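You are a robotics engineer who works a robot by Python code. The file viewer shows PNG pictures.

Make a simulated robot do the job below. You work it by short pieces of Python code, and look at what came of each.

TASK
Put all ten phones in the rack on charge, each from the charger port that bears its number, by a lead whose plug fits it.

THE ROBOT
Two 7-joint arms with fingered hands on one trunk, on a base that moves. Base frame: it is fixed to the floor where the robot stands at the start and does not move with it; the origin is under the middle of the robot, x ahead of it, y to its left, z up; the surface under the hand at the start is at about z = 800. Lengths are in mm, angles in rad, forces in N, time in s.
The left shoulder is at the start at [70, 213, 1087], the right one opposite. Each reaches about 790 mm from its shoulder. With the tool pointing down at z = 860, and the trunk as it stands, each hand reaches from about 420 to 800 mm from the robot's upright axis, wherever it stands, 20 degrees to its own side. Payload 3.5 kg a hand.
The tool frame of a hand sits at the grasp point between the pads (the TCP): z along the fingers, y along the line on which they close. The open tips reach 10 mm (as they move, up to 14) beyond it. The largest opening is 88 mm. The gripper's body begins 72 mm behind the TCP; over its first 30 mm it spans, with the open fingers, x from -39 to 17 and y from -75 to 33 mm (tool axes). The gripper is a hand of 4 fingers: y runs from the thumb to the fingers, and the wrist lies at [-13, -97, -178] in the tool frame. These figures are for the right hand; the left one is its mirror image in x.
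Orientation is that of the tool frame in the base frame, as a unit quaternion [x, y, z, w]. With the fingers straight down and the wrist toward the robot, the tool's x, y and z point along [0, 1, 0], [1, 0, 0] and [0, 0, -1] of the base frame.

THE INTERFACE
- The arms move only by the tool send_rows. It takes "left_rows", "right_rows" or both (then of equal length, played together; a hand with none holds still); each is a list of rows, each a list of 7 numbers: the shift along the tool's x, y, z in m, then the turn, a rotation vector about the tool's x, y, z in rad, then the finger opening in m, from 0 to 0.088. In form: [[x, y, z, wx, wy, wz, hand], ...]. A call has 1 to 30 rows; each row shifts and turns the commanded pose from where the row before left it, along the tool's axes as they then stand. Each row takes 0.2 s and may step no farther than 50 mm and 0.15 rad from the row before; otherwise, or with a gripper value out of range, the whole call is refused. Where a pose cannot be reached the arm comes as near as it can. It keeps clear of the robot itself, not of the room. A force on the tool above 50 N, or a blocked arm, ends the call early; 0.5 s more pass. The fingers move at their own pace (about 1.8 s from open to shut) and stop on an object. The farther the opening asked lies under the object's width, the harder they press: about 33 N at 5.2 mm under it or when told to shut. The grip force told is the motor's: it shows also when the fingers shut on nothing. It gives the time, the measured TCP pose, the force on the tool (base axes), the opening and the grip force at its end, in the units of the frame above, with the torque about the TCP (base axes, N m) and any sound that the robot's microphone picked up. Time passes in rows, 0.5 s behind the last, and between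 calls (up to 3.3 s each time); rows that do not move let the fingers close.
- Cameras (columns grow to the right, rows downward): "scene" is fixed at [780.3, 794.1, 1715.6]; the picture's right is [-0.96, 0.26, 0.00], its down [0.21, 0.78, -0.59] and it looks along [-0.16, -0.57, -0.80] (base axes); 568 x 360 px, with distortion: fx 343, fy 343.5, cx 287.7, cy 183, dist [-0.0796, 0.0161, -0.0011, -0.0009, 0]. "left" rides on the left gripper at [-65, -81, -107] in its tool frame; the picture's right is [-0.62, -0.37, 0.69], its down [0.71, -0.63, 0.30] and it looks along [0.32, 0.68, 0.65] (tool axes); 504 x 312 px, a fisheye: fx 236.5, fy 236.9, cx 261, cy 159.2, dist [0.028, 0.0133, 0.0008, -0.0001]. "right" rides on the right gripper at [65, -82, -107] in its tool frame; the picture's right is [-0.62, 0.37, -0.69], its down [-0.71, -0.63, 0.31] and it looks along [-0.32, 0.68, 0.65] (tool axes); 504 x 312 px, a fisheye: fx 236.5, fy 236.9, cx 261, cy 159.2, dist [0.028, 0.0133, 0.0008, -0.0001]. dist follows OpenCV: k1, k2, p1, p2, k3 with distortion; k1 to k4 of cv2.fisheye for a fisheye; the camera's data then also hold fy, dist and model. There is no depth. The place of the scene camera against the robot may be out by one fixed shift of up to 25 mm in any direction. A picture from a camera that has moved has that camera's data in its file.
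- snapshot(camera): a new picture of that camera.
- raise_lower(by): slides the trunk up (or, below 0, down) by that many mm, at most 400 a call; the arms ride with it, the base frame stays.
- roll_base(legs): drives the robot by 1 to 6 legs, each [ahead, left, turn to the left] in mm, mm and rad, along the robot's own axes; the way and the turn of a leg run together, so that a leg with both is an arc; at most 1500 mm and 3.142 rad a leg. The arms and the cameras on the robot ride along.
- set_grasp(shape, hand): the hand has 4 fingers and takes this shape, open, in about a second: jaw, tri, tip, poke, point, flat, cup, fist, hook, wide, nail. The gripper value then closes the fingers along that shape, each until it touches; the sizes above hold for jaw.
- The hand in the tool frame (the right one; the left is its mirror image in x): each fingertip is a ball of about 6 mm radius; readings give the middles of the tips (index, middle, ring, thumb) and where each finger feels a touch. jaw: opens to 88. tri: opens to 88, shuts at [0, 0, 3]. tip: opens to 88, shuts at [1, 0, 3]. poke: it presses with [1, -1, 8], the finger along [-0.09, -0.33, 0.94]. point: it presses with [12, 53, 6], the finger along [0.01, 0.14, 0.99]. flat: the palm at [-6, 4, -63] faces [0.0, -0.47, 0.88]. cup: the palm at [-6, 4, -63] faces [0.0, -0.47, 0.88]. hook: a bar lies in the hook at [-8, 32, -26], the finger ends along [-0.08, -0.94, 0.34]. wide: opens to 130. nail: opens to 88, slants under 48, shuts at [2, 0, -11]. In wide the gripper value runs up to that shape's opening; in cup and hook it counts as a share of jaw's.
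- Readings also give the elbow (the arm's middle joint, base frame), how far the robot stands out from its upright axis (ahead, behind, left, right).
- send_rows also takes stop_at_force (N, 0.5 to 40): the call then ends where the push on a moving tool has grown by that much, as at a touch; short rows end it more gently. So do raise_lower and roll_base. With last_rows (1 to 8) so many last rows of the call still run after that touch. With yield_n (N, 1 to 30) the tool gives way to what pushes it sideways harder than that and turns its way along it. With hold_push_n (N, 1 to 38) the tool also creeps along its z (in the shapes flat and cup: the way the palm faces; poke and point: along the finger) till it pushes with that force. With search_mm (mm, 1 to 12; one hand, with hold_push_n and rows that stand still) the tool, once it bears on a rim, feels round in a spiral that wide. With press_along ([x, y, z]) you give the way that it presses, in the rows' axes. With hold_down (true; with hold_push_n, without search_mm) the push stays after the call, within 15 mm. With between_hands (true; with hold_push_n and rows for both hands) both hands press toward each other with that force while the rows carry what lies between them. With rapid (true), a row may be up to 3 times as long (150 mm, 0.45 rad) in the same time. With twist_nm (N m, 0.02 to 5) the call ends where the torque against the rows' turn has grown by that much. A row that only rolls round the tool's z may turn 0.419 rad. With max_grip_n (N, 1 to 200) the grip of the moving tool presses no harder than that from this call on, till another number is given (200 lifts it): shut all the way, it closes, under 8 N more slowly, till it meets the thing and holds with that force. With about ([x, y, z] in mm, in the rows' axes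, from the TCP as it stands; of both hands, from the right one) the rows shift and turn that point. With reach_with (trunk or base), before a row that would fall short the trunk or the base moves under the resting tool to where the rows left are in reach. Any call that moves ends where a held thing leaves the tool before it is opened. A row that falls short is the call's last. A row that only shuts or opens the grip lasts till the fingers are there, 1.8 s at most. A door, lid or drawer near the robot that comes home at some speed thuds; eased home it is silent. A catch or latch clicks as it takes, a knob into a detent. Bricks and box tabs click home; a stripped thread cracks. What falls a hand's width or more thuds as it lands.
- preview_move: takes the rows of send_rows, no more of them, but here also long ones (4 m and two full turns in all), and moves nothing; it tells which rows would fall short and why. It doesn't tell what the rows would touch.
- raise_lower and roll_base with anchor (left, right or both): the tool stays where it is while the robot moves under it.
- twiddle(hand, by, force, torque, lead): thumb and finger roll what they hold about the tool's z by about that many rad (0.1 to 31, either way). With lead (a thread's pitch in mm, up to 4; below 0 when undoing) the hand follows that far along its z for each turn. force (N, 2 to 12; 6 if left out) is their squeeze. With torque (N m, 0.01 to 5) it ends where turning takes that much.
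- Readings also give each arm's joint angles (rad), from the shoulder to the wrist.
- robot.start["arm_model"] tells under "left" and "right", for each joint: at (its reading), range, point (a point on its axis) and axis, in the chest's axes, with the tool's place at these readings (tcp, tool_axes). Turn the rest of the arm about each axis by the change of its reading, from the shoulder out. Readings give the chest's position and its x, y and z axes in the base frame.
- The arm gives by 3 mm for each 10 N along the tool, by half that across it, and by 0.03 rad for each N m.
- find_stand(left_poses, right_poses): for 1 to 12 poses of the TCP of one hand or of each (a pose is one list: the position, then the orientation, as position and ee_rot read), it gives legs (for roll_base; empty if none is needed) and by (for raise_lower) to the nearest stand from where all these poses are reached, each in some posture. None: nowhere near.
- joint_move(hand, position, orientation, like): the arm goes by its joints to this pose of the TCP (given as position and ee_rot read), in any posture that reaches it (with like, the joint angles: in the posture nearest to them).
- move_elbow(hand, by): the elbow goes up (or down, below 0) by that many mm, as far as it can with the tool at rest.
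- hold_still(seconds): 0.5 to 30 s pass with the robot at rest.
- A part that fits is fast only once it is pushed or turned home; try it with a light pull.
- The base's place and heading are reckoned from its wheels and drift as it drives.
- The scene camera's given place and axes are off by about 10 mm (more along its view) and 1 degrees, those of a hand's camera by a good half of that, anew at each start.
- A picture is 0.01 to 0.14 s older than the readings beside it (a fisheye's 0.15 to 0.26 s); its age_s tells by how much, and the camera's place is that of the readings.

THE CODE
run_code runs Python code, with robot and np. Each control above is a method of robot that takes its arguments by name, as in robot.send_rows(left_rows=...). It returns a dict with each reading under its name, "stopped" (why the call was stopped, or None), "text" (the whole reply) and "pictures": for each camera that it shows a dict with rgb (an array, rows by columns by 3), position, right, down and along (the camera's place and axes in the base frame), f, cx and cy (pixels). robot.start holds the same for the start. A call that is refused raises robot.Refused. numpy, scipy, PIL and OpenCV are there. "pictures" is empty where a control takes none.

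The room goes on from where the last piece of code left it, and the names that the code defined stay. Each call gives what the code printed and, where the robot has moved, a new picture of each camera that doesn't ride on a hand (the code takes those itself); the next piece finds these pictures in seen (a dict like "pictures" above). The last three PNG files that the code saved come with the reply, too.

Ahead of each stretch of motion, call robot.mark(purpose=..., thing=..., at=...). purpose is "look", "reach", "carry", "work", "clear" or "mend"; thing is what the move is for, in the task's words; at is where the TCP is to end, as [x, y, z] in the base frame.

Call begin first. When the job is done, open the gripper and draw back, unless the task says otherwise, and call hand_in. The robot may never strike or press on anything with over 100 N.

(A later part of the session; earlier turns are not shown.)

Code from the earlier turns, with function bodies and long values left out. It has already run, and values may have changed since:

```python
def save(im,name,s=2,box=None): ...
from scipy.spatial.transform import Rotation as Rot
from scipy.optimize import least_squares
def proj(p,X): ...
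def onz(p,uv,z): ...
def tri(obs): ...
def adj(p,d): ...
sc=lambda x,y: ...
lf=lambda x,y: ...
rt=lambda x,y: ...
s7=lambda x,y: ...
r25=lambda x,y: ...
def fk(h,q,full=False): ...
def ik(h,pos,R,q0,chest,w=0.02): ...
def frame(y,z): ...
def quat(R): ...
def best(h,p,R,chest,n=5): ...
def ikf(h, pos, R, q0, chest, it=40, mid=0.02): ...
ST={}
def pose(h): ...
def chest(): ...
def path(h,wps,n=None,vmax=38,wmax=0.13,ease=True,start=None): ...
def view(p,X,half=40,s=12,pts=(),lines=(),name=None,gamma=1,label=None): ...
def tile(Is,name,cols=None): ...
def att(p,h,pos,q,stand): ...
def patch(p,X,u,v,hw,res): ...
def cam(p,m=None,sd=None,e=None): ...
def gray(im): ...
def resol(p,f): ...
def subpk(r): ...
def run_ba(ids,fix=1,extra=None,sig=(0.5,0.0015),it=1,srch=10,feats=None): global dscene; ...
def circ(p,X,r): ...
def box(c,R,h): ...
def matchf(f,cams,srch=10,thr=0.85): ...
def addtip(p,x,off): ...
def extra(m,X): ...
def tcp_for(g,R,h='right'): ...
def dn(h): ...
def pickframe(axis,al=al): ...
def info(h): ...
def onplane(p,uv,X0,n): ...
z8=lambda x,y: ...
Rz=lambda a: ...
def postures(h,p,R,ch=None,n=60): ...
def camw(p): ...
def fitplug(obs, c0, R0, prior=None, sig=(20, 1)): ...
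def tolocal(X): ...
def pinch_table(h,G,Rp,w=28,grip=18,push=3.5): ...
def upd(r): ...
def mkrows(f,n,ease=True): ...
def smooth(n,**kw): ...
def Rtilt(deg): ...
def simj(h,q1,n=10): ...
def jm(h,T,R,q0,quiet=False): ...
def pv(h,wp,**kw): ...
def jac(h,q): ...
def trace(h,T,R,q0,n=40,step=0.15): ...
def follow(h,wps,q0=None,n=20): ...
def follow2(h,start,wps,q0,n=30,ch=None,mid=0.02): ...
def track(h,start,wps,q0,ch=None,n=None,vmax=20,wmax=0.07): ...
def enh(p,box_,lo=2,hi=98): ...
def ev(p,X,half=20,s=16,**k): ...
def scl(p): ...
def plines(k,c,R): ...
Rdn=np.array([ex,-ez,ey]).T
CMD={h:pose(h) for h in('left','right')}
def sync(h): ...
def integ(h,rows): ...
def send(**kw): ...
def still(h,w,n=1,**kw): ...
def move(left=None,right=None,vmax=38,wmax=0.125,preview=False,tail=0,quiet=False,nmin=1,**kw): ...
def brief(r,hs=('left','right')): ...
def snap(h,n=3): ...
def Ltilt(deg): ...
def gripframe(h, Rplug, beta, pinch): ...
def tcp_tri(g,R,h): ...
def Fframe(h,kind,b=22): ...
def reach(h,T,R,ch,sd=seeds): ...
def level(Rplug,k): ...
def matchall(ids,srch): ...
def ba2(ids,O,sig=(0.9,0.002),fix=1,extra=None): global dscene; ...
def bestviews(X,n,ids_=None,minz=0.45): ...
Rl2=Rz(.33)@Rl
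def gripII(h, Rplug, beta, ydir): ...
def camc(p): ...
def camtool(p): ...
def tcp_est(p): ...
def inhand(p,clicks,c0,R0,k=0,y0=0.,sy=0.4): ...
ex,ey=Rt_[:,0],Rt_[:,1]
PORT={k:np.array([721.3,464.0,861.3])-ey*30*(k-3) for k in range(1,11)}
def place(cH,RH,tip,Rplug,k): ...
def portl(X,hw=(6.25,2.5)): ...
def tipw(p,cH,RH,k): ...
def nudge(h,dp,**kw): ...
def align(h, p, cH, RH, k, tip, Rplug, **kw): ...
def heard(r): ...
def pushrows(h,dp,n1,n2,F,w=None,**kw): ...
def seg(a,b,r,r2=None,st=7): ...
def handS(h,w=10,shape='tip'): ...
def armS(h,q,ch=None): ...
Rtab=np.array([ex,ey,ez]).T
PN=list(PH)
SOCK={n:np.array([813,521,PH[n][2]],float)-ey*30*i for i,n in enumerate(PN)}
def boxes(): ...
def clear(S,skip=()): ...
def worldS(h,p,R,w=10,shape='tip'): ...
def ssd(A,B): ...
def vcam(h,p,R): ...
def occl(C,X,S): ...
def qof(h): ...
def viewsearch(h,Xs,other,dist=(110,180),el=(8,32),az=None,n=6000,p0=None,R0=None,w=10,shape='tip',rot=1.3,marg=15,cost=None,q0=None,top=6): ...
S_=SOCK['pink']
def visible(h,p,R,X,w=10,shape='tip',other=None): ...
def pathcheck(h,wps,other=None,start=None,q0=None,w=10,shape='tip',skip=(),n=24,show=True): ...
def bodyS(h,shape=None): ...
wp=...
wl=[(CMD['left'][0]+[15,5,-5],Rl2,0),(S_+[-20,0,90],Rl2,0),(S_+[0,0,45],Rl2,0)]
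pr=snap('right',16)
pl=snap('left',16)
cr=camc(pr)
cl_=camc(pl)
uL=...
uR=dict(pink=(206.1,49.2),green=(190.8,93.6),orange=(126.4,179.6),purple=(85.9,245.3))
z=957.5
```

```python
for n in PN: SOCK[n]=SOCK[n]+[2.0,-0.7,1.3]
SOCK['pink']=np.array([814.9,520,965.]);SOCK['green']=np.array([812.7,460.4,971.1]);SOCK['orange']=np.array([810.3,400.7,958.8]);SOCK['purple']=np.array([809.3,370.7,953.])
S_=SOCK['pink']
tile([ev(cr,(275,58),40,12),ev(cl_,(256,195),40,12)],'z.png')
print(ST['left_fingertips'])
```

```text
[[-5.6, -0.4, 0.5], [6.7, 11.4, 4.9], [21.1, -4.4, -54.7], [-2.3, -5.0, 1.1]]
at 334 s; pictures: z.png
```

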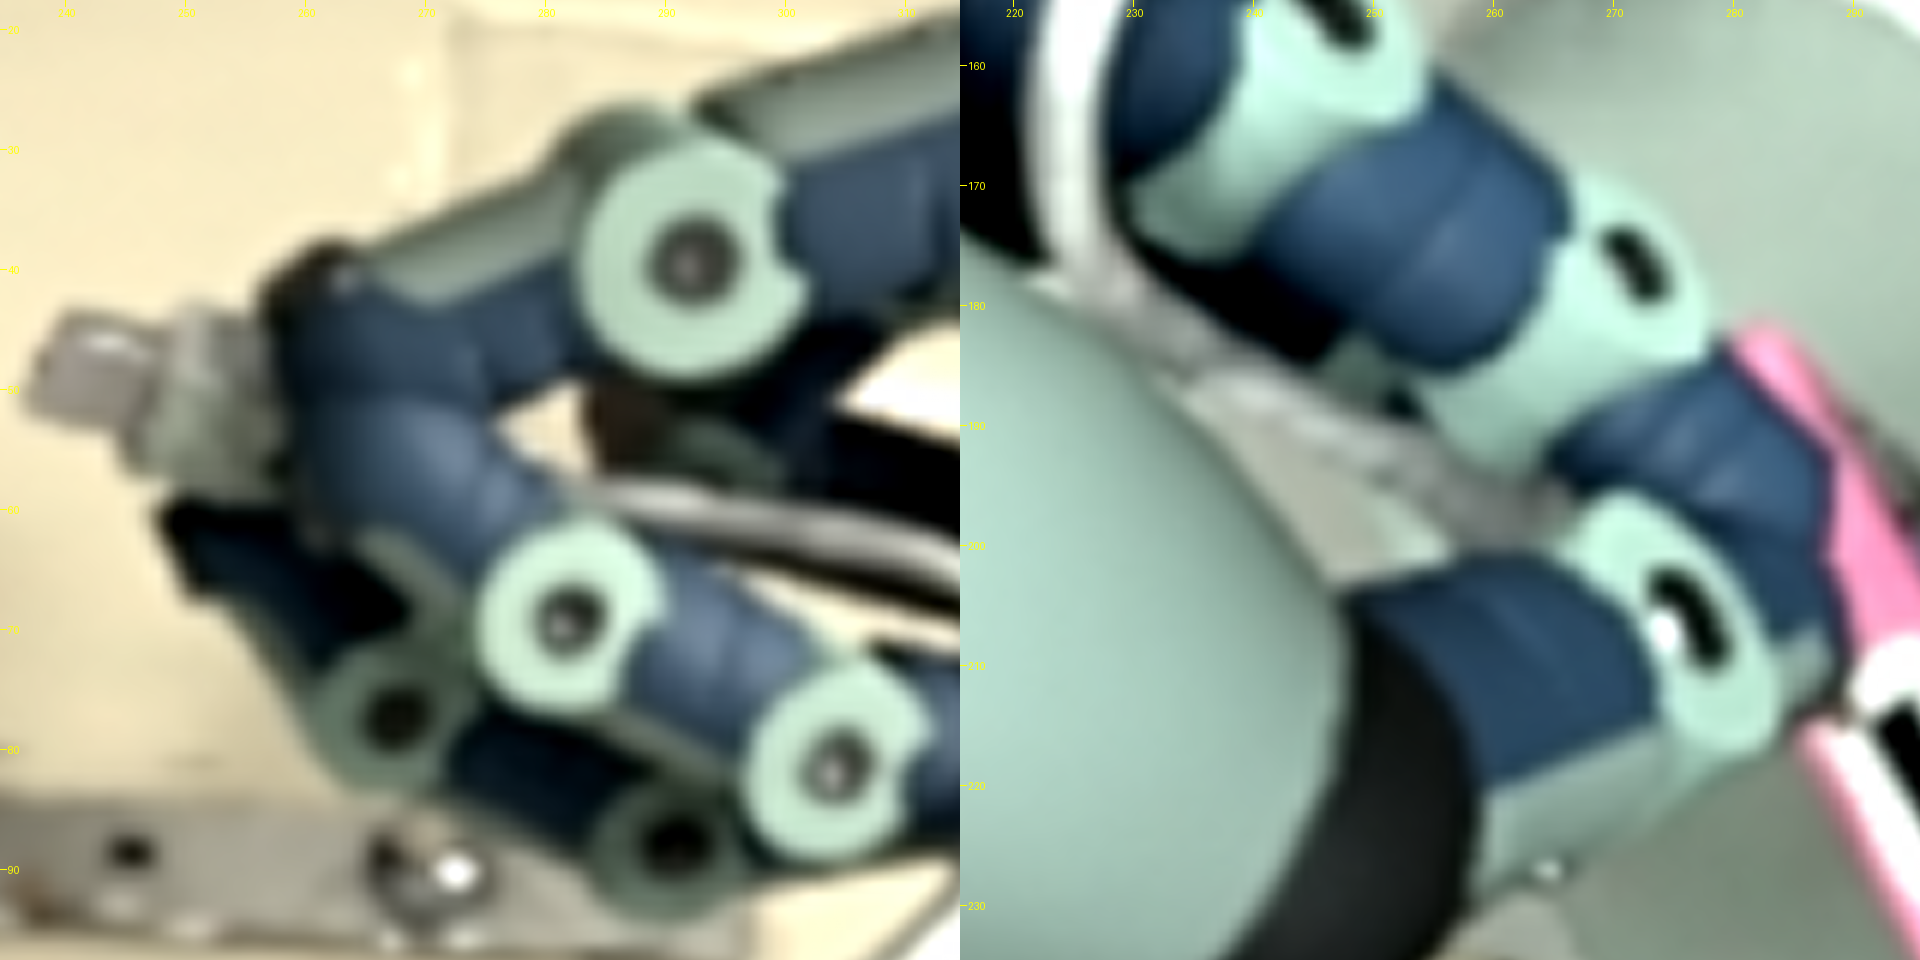

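```python
def linedist(p,a,b,u):
    A,B=proj(p,np.array([a,b]));d=(B-A)/np.linalg.norm(B-A);v=np.array(u)-A;return d[0]*v[1]-d[1]*v[0]
def f(v):
    R=Rot.from_rotvec([v[3],v[4],0]).as_matrix()@Rz(np.radians(20))@Rdn;c=v[:3];a=R[:,1]
    return np.r_[(proj(cr,c+15.9*a)-[238.1,47.3])/.4,(proj(cr,c+9.2*a)-[246.8,49.8])/.6,linedist(cr,c,c-20*a,(285,58.6))/.8,linedist(cl_,c,c-20*a,(262,198.7))/.6,linedist(cl_,c,c-20*a,(250,191.8))/1.0,v[3:]/0.5]
s=least_squares(f,np.r_[815,520,1005,0,0]);v=s.x;print(v[:3],np.degrees(v[3:]),s.fun.round(1),np.sqrt(np.diag(np.linalg.inv(s.jac.T@s.jac))))
Rw=Rot.from_rotvec([v[3],v[4],0]).as_matrix()@Rz(np.radians(20))@Rdn;cw=v[:3]
t,R=tcp_est(pl);print('in hand',R.T@(cw-t),R.T@Rw)
tile([ev(cr,(256,52),24,20,lines=plines('C',cw,Rw)+[np.array([cw,cw-40*Rw[:,1]])]),ev(cl_,(272,205),24,20,lines=plines('C',cw,Rw)+[np.array([cw,cw-40*Rw[:,1]])])],'z.png')
```

```text
[ 817.145  522.363 1004.532] [-9.303 15.459] [-0.1  0.4  0.1 -0.7 -0.1  0.1 -0.1 -0.3  0.5] [0.768 1.305 0.275 0.095 0.052]
in hand [3.599 2.627 4.312] [[ 0.353  0.101  0.93 ]
 [ 0.924 -0.192 -0.33 ]
 [ 0.145  0.976 -0.161]]
at 334 s; pictures: z.png
```

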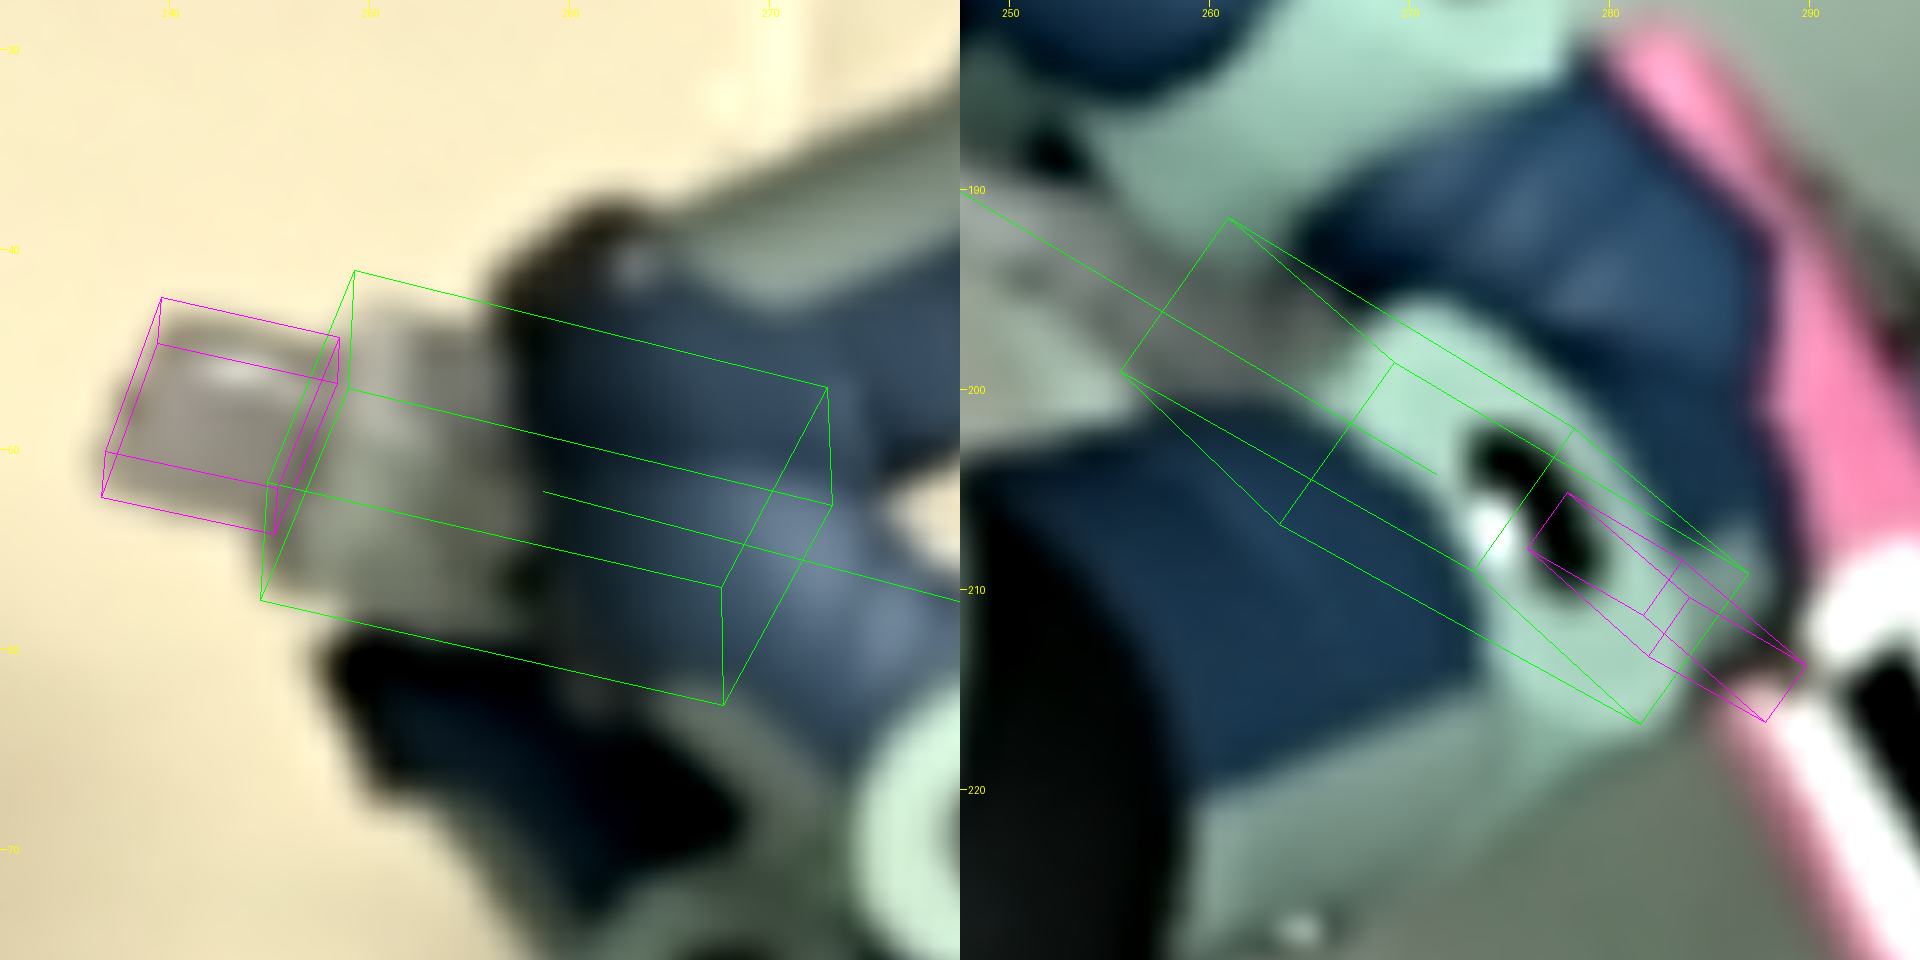

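```python
cC,RC=R.T@(cw-t),R.T@Rw
T,Rt=place(cC,RC,S_+[0,0,6],Rdn,'C');D=Rt@R.T;c0,R0=CMD['left']
wl=[(c0+(T-t),D@R0,0)]
pathcheck('left',wl,bodyS('right'),shape='tri',skip=('pink',));print(T,Rt,pv('left',wl))
r=smooth(7,left=wl,tail=1)
pr=snap('right',8);pl=snap('left',8);cr=camc(pr);cl_=camc(pl)
tw,Rw=tipw(pl,cC,RC,'C');cw=tw-15.9*Rw[:,1];print(tw-S_)
def sockl(X,hw=(4.5,1.6)): return (np.array([X+ex*a*hw[0]+ey*b*hw[1] for a,b in((1,1),(1,-1),(-1,-1),(-1,1),(1,1))]),(255,255,0))
tile([ev(cr,S_+[0,0,14],22,21,lines=plines('C',cw,Rw)+[sockl(S_)]),ev(cl_,S_+[0,0,10],22,21,lines=plines('C',cw,Rw)+[sockl(S_)])],'z.png')
tile([ev(cr,S_+[0,0,14],22,21),ev(cl_,S_+[0,0,10],22,21)],'z2.png')
```

```text
left rows 4 hand (np.float64(38.6), 'blue', np.float64(1.0)) arm (np.float64(140.5), 'green') other 42 ikerr 0.0 margin 0.65 [ 1.97  0.4   0.82  1.24  0.32 -0.13 -0.84]
[810.504 518.396 990.969] [[ 0.392  0.91   0.138]
 [ 0.914 -0.369 -0.167]
 [-0.101  0.192 -0.976]] every row is in reach
t 335.6 stopped=None
 left p=[809.6, 520.7, 989.7] F=[-0.3, 0.4, -0.2] w=3.3 g=14.0 q=[ 1.98  0.41  0.81  1.26  0.32 -0.12 -0.83]
   touch [[-2.8, -1.3, 1.5], [4.8, 8.9, 4.7], None, [-0.6, -1.4, 2.0]]
  err left [ 0.9  1.4 -0.4] [-0.2 -0.2  0.2]
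[-1.278  2.083  5.13 ]
at 336 s; pictures: scene, z.png, z2.png
```

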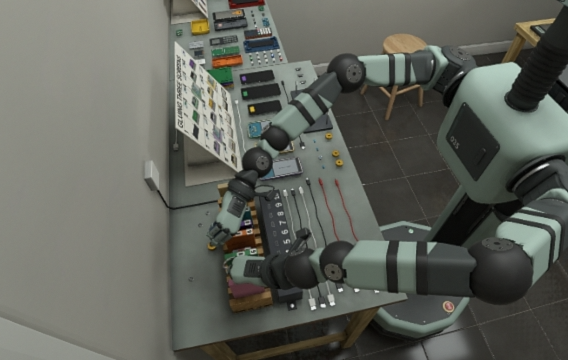

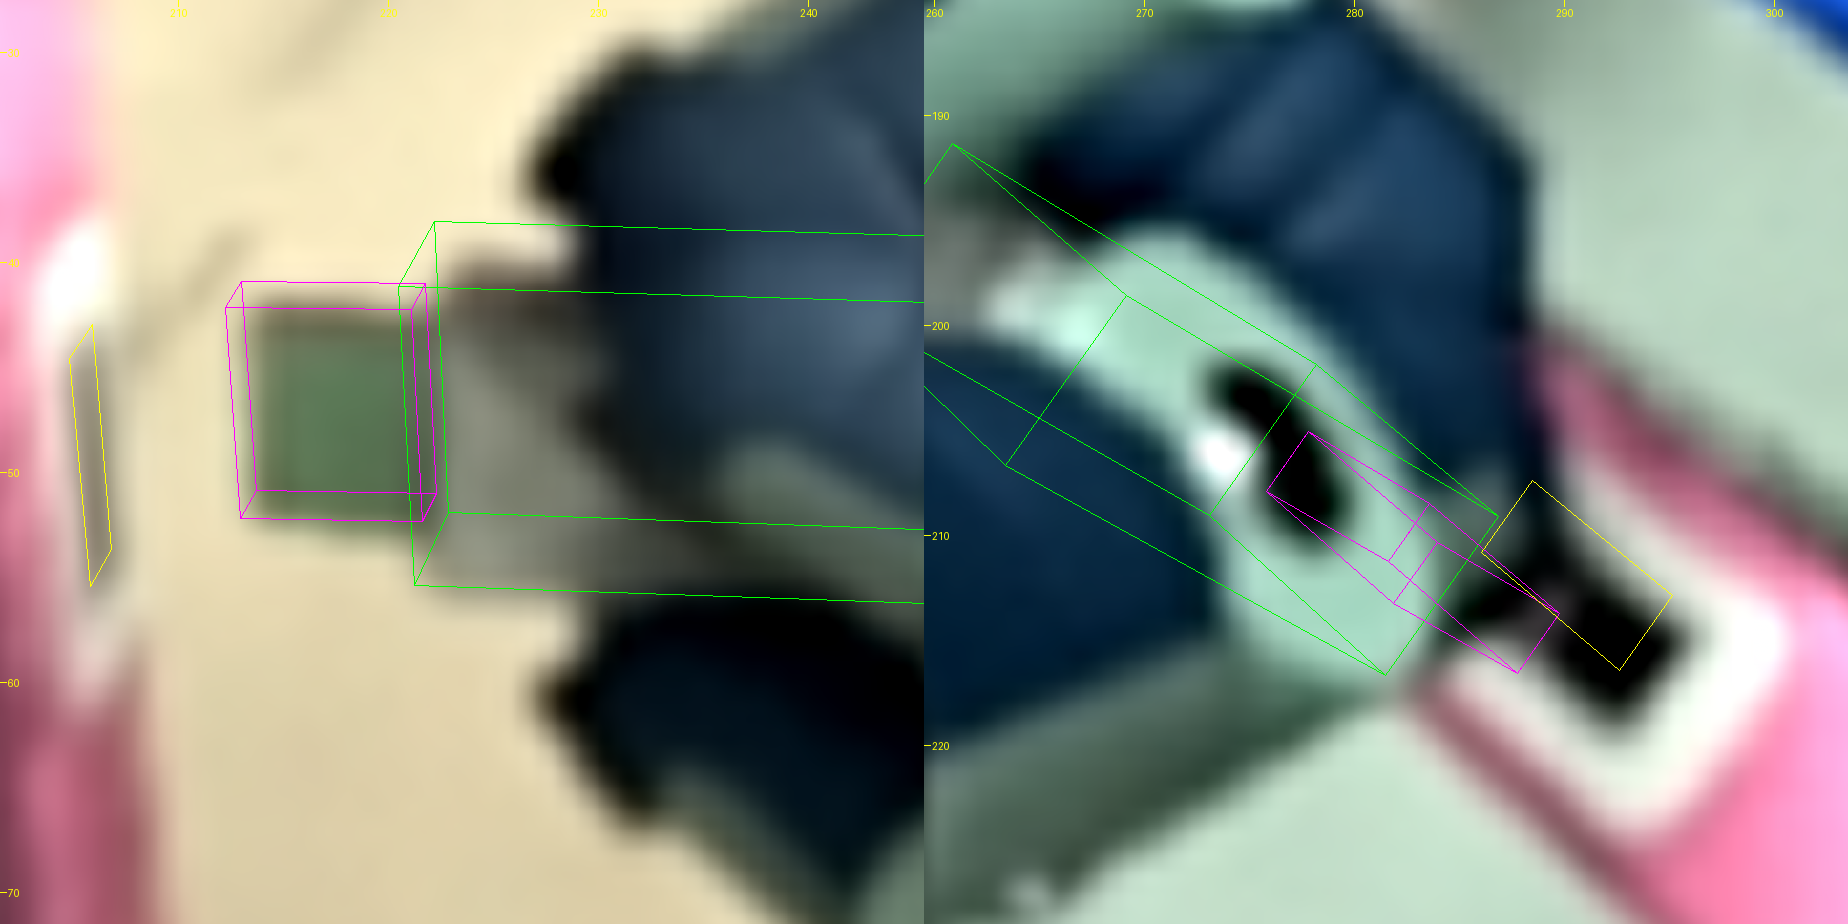

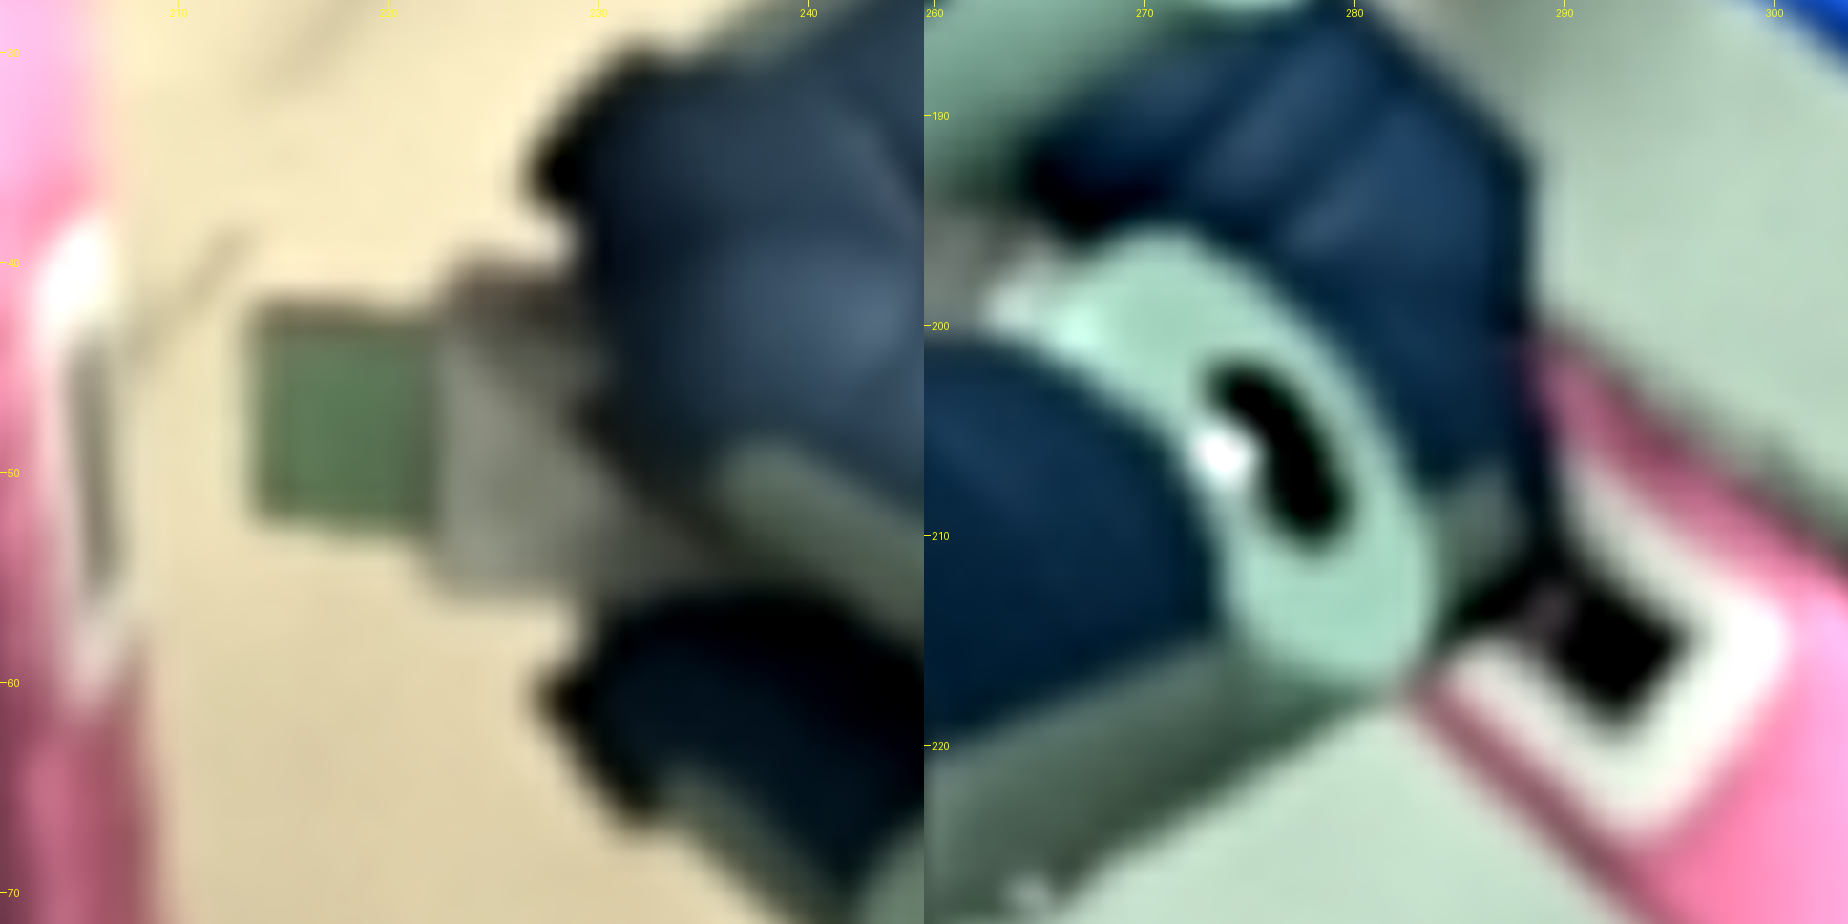

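```python
def rel(obs):
    # obs: (camera, ref point, its pixel, target pixel) -> target, with each camera's error removed at the ref point
    return tri([(c,np.array(v)-(np.array(u)-proj(c,X))) for c,X,u,v in obs])
tipL=proj(camtool(pl),cC+15.9*RC[:,1]);print(tipL)
X,e=rel([(cr,S_,(206.1,49.2),(213.4,47.2)),(cl_,S_-ex*5.5,(294.3,217.3),tipL)]);print(X-S_,e)
```

```text
[285.822 212.376]
[-1.349  0.591  5.717] [array([0.1, 0.1]), array([0.1, 0.1])]
at 336 s; pictures: none, as the robot has not moved
```

```python
robot.mark(purpose='work',thing='USB-C plug of the white lead, into the pink phone (3)',at=[811,520,977])
r=nudge('left',[1.3,-0.6,-4],nmin=3,quiet=True)
r=nudge('left',[0,0,-7],nmin=4,stop_at_force=3)
pr=snap('right',6);pl=snap('left',6);cr=camc(pr);cl_=camc(pl)
tw,Rw=tipw(pl,cC,RC,'C');print(tw-S_)
tile([ev(cr,S_+[0,0,10],22,21),ev(cl_,S_+[0,0,10],22,21)],'z2.png')
```

```text
t 338.0 stopped=stopped in row 4 (left hand): the force on the tool changed by as much as was asked; the commanded pose now lies on the row's line, as far along as the tool got
 left p=[811.0, 518.7, 983.2] F=[-0.6, -0.2, 0.3] w=3.4 g=14.5 q=[ 1.95  0.41  0.84  1.24  0.33 -0.11 -0.85]
   touch [[-3.7, -1.5, 1.0], [4.8, 9.4, 4.4], None, [-0.5, -0.8, 1.5]]
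  err left [1.  0.  4.1] [-0.3 -0.2  0.1]
[ 0.36   0.42  -2.189]
at 338 s; pictures: scene, z2.png
```

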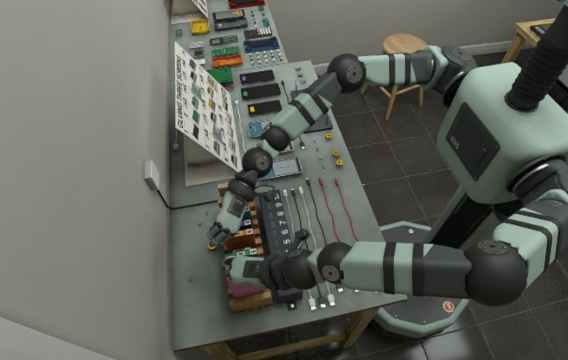

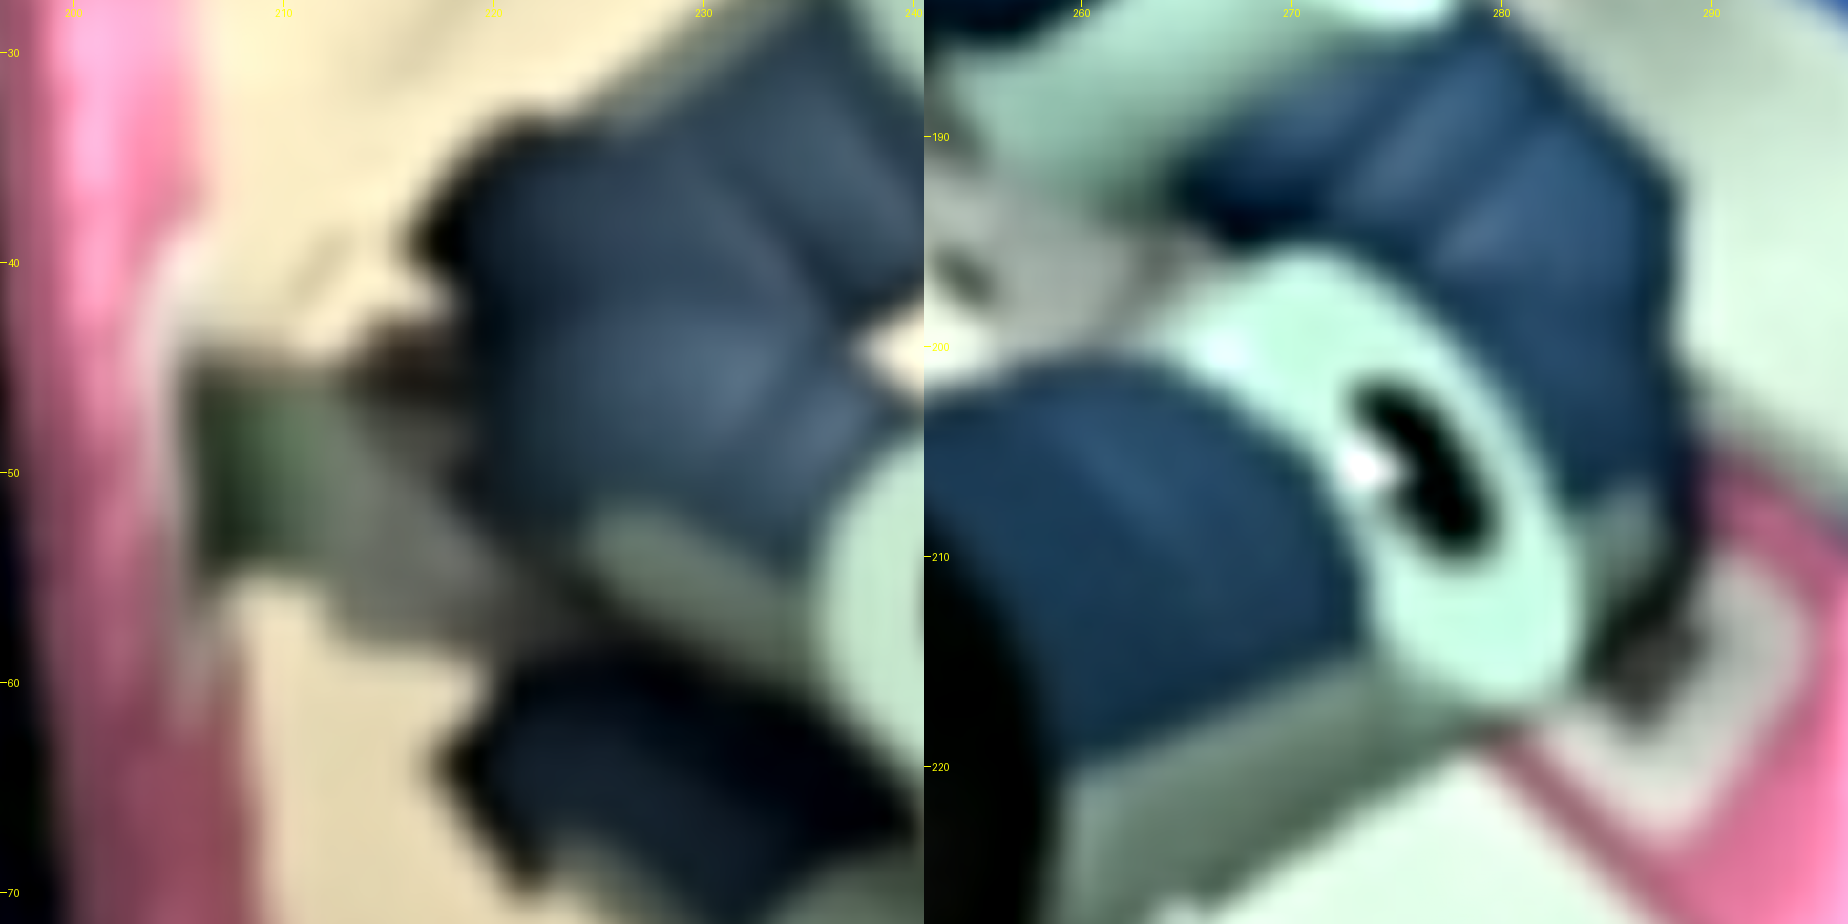

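```python
r=pushrows('left',[0,0,0],0,6,11);print(ST['left_contact_force'],ST['left_fingertips'])
pr=snap('right',6);pl=snap('left',6);cr=camc(pr);cl_=camc(pl)
tile([ev(cr,S_+[0,0,10],22,21),ev(cl_,S_+[0,0,10],22,21)],'z2.png')
```

```text
t 339.5 stopped=None
 left p=[811.1, 517.1, 980.2] F=[0.15, -0.08, 6.79] w=4.0 g=13.6 q=[ 1.94  0.41  0.84  1.24  0.31 -0.1  -0.86]
   touch [None, [4.8, 9.8, 4.1], None, [-1.4, -1.4, 0.9]]
[0.2, 0.1, 9.2] [[-5.6, -0.4, 0.5], [6.7, 11.4, 4.9], [21.1, -4.4, -54.7], [-2.9, -4.1, 1.9]]
at 340 s; pictures: scene, z2.png
```

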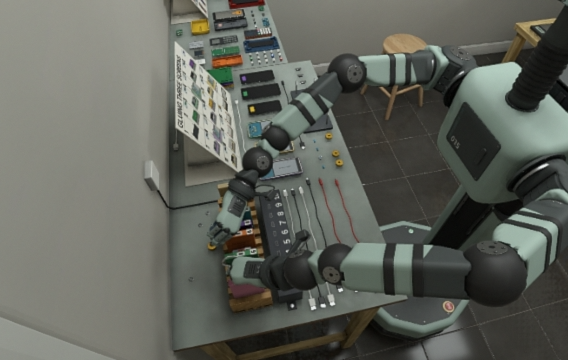

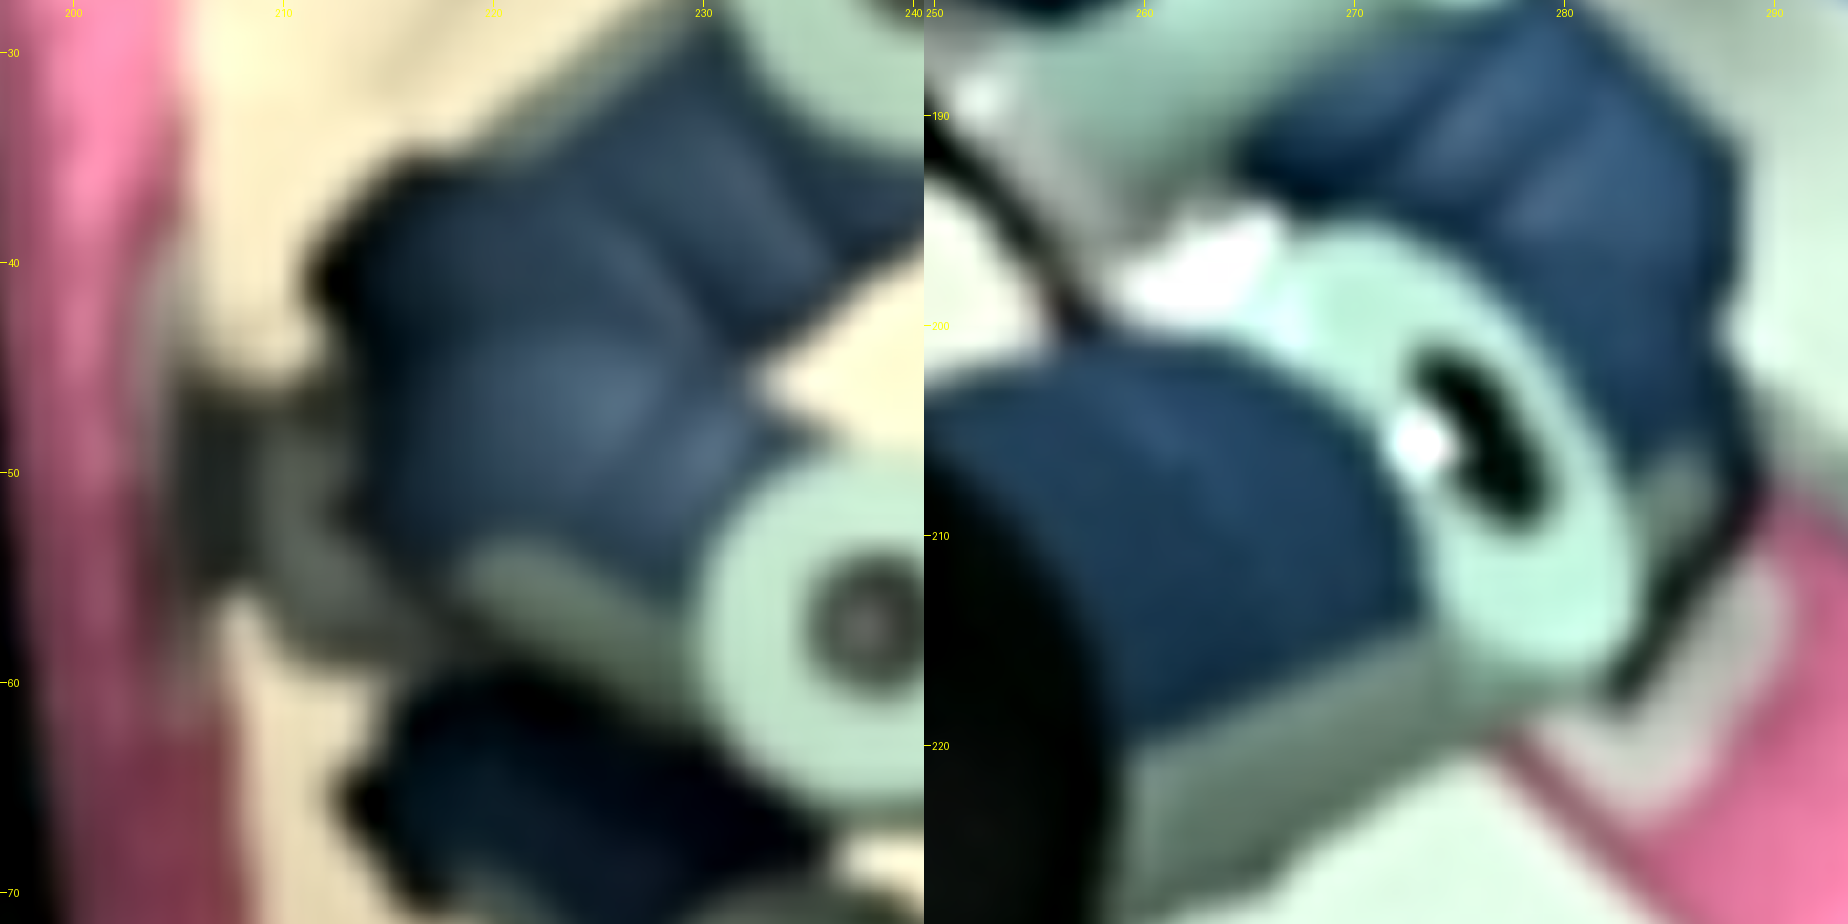

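```python
r=pushrows('left',[0,0.5,0],2,3,14,max_grip_n=22);print(ST['left_contact_force'],ST['left_fingertips'])
pr=snap('right',4);pl=snap('left',4);cr=camc(pr);cl_=camc(pl)
tile([ev(cr,S_+[0,0,10],22,21),ev(cl_,S_+[0,0,10],22,21)],'z2.png')
```

```text
t 340.7 stopped=None
 left p=[812.0, 518.3, 977.2] F=[-0.53, -0.13, 12.22] w=3.8 g=22.4 q=[ 1.93  0.41  0.83  1.24  0.3  -0.09 -0.86]
   touch [[-2.6, 7.9, -7.6], [5.2, 11.7, 4.3], None, [-0.8, -0.3, 1.7]]
[-0.5, 0.8, 13.1] [[-6.0, 1.5, 1.3], [7.1, 13.0, 4.5], [21.1, -4.4, -54.7], [-1.9, -2.1, -0.5]]
at 341 s; pictures: scene, z2.png
```

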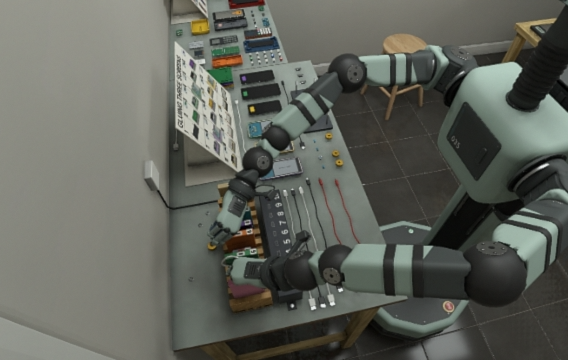

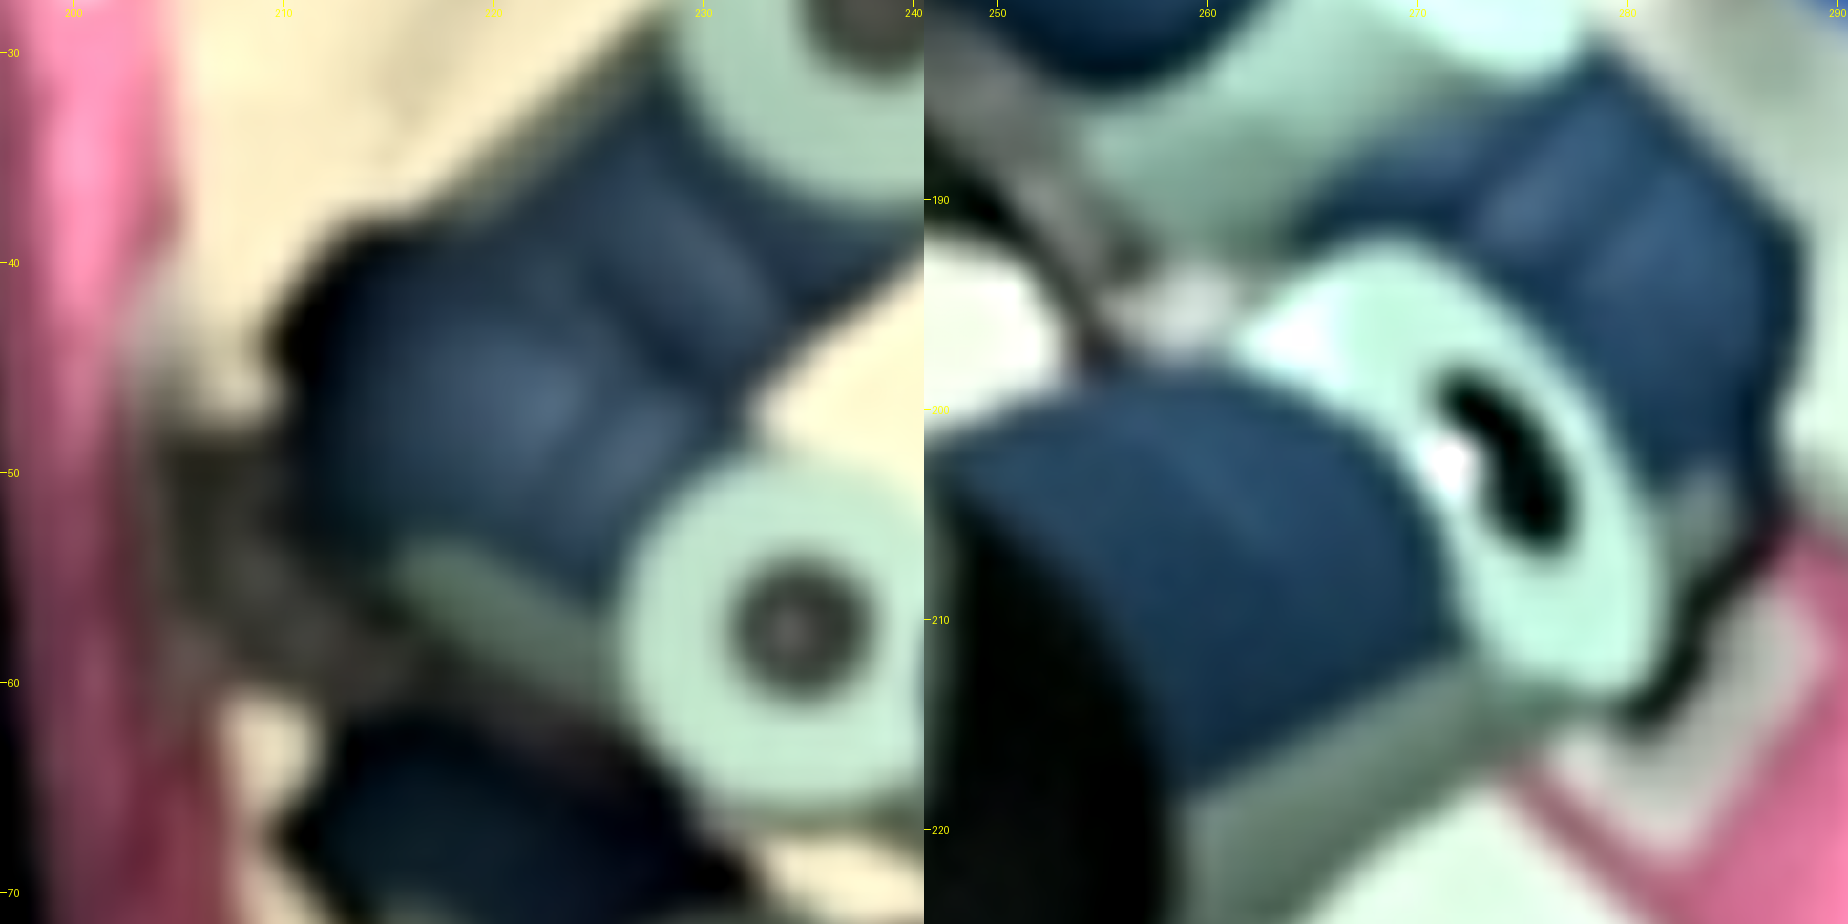

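```python
r=pushrows('left',[-1.5,0,0],3,4,3,max_grip_n=7);print(ST['left_contact_force'],ST['left_fingertips'])
pr=snap('right',4);pl=snap('left',4);cr=camc(pr);cl_=camc(pl)
tile([ev(cr,S_+[0,0,10],22,21),ev(cl_,S_+[0,0,10],22,21)],'z2.png')
```

```text
t 342.6 stopped=None
 left p=[811.2, 519.0, 979.1] F=[1.05, -0.27, 3.75] w=3.8 g=6.8 q=[ 1.95  0.42  0.83  1.25  0.32 -0.1  -0.85]
   touch [None, [6.0, 10.3, 3.9], None, [-0.8, 0.3, 2.5]]
[1.9, -0.7, 3.7] [[-7.0, 2.8, 1.9], [7.1, 13.0, 4.5], [21.1, -4.4, -54.7], [-2.1, -4.3, 1.5]]
at 343 s; pictures: scene, z2.png
```

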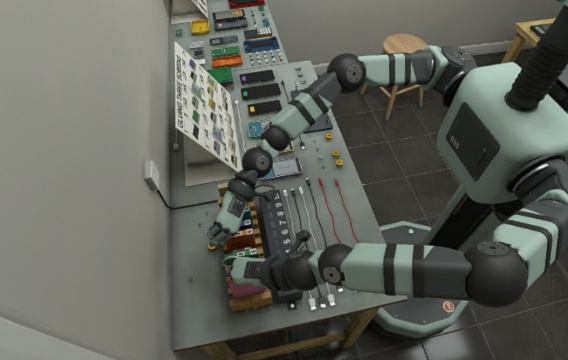

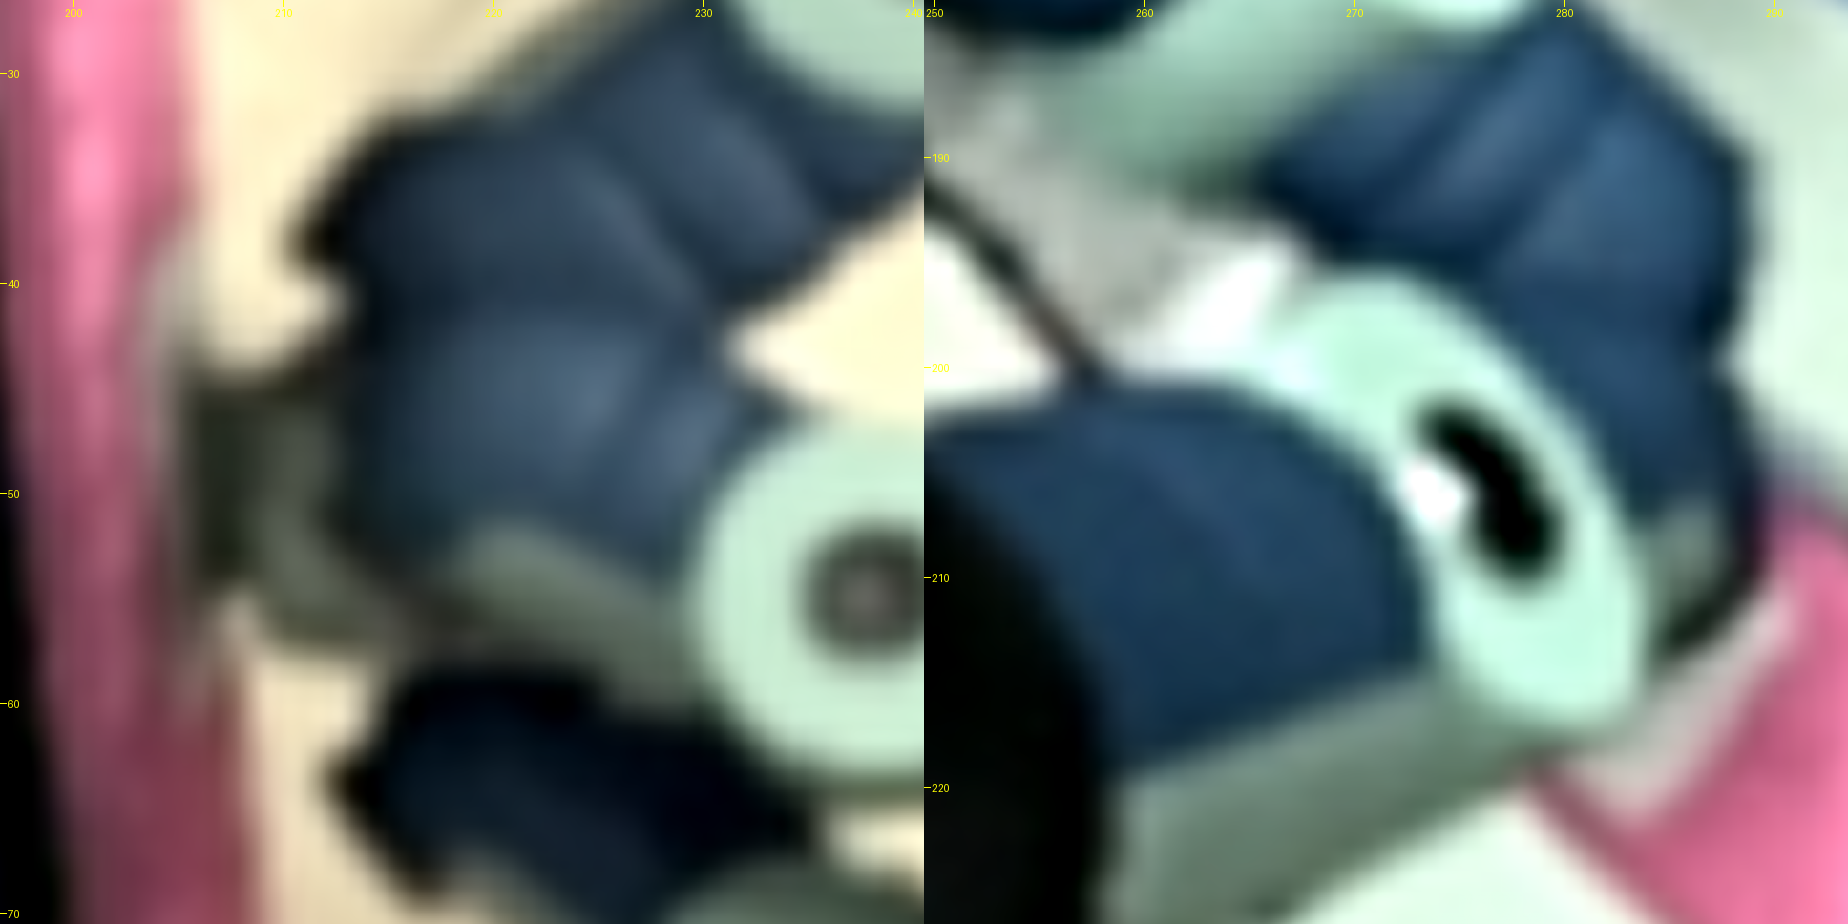

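```python
Rp=Ltilt(10);g=S_+[0,0,29]
T=g-Rp@np.array([1.2,0,3])
r=move(left=(CMD['left'][0]+[0,0,2],CMD['left'][1],17),nmin=2,quiet=True)
r=move(left=(T+[0,0,1.5],Rp,17),nmin=4,quiet=True)
pr=snap('right',3);pl=snap('left',3);cr=camc(pr);cl_=camc(pl);brief(r,['left']);info('left')
cw=S_+[0,0,2.5+9.2]
tile([ev(cr,S_+[0,0,18],30,16,lines=plines('C',cw,Rdn)),ev(cl_,S_+[0,0,14],30,16,lines=plines('C',cw,Rdn))],'z2.png')
```

```text
t 345.1 stopped=None
 left p=[813.5, 519.9, 996.9] F=[-0.4, 0.2, 1.0] w=18.4 g=0.0 q=[ 1.98  0.25  0.87  1.06  0.65 -0.22 -0.53]
  tips [[-8.2, 13.6, 3.0], [0.1, -15.6, 1.6]] mid [812.3 515.6 995.3] touch None
at 345 s; pictures: scene, z2.png
```

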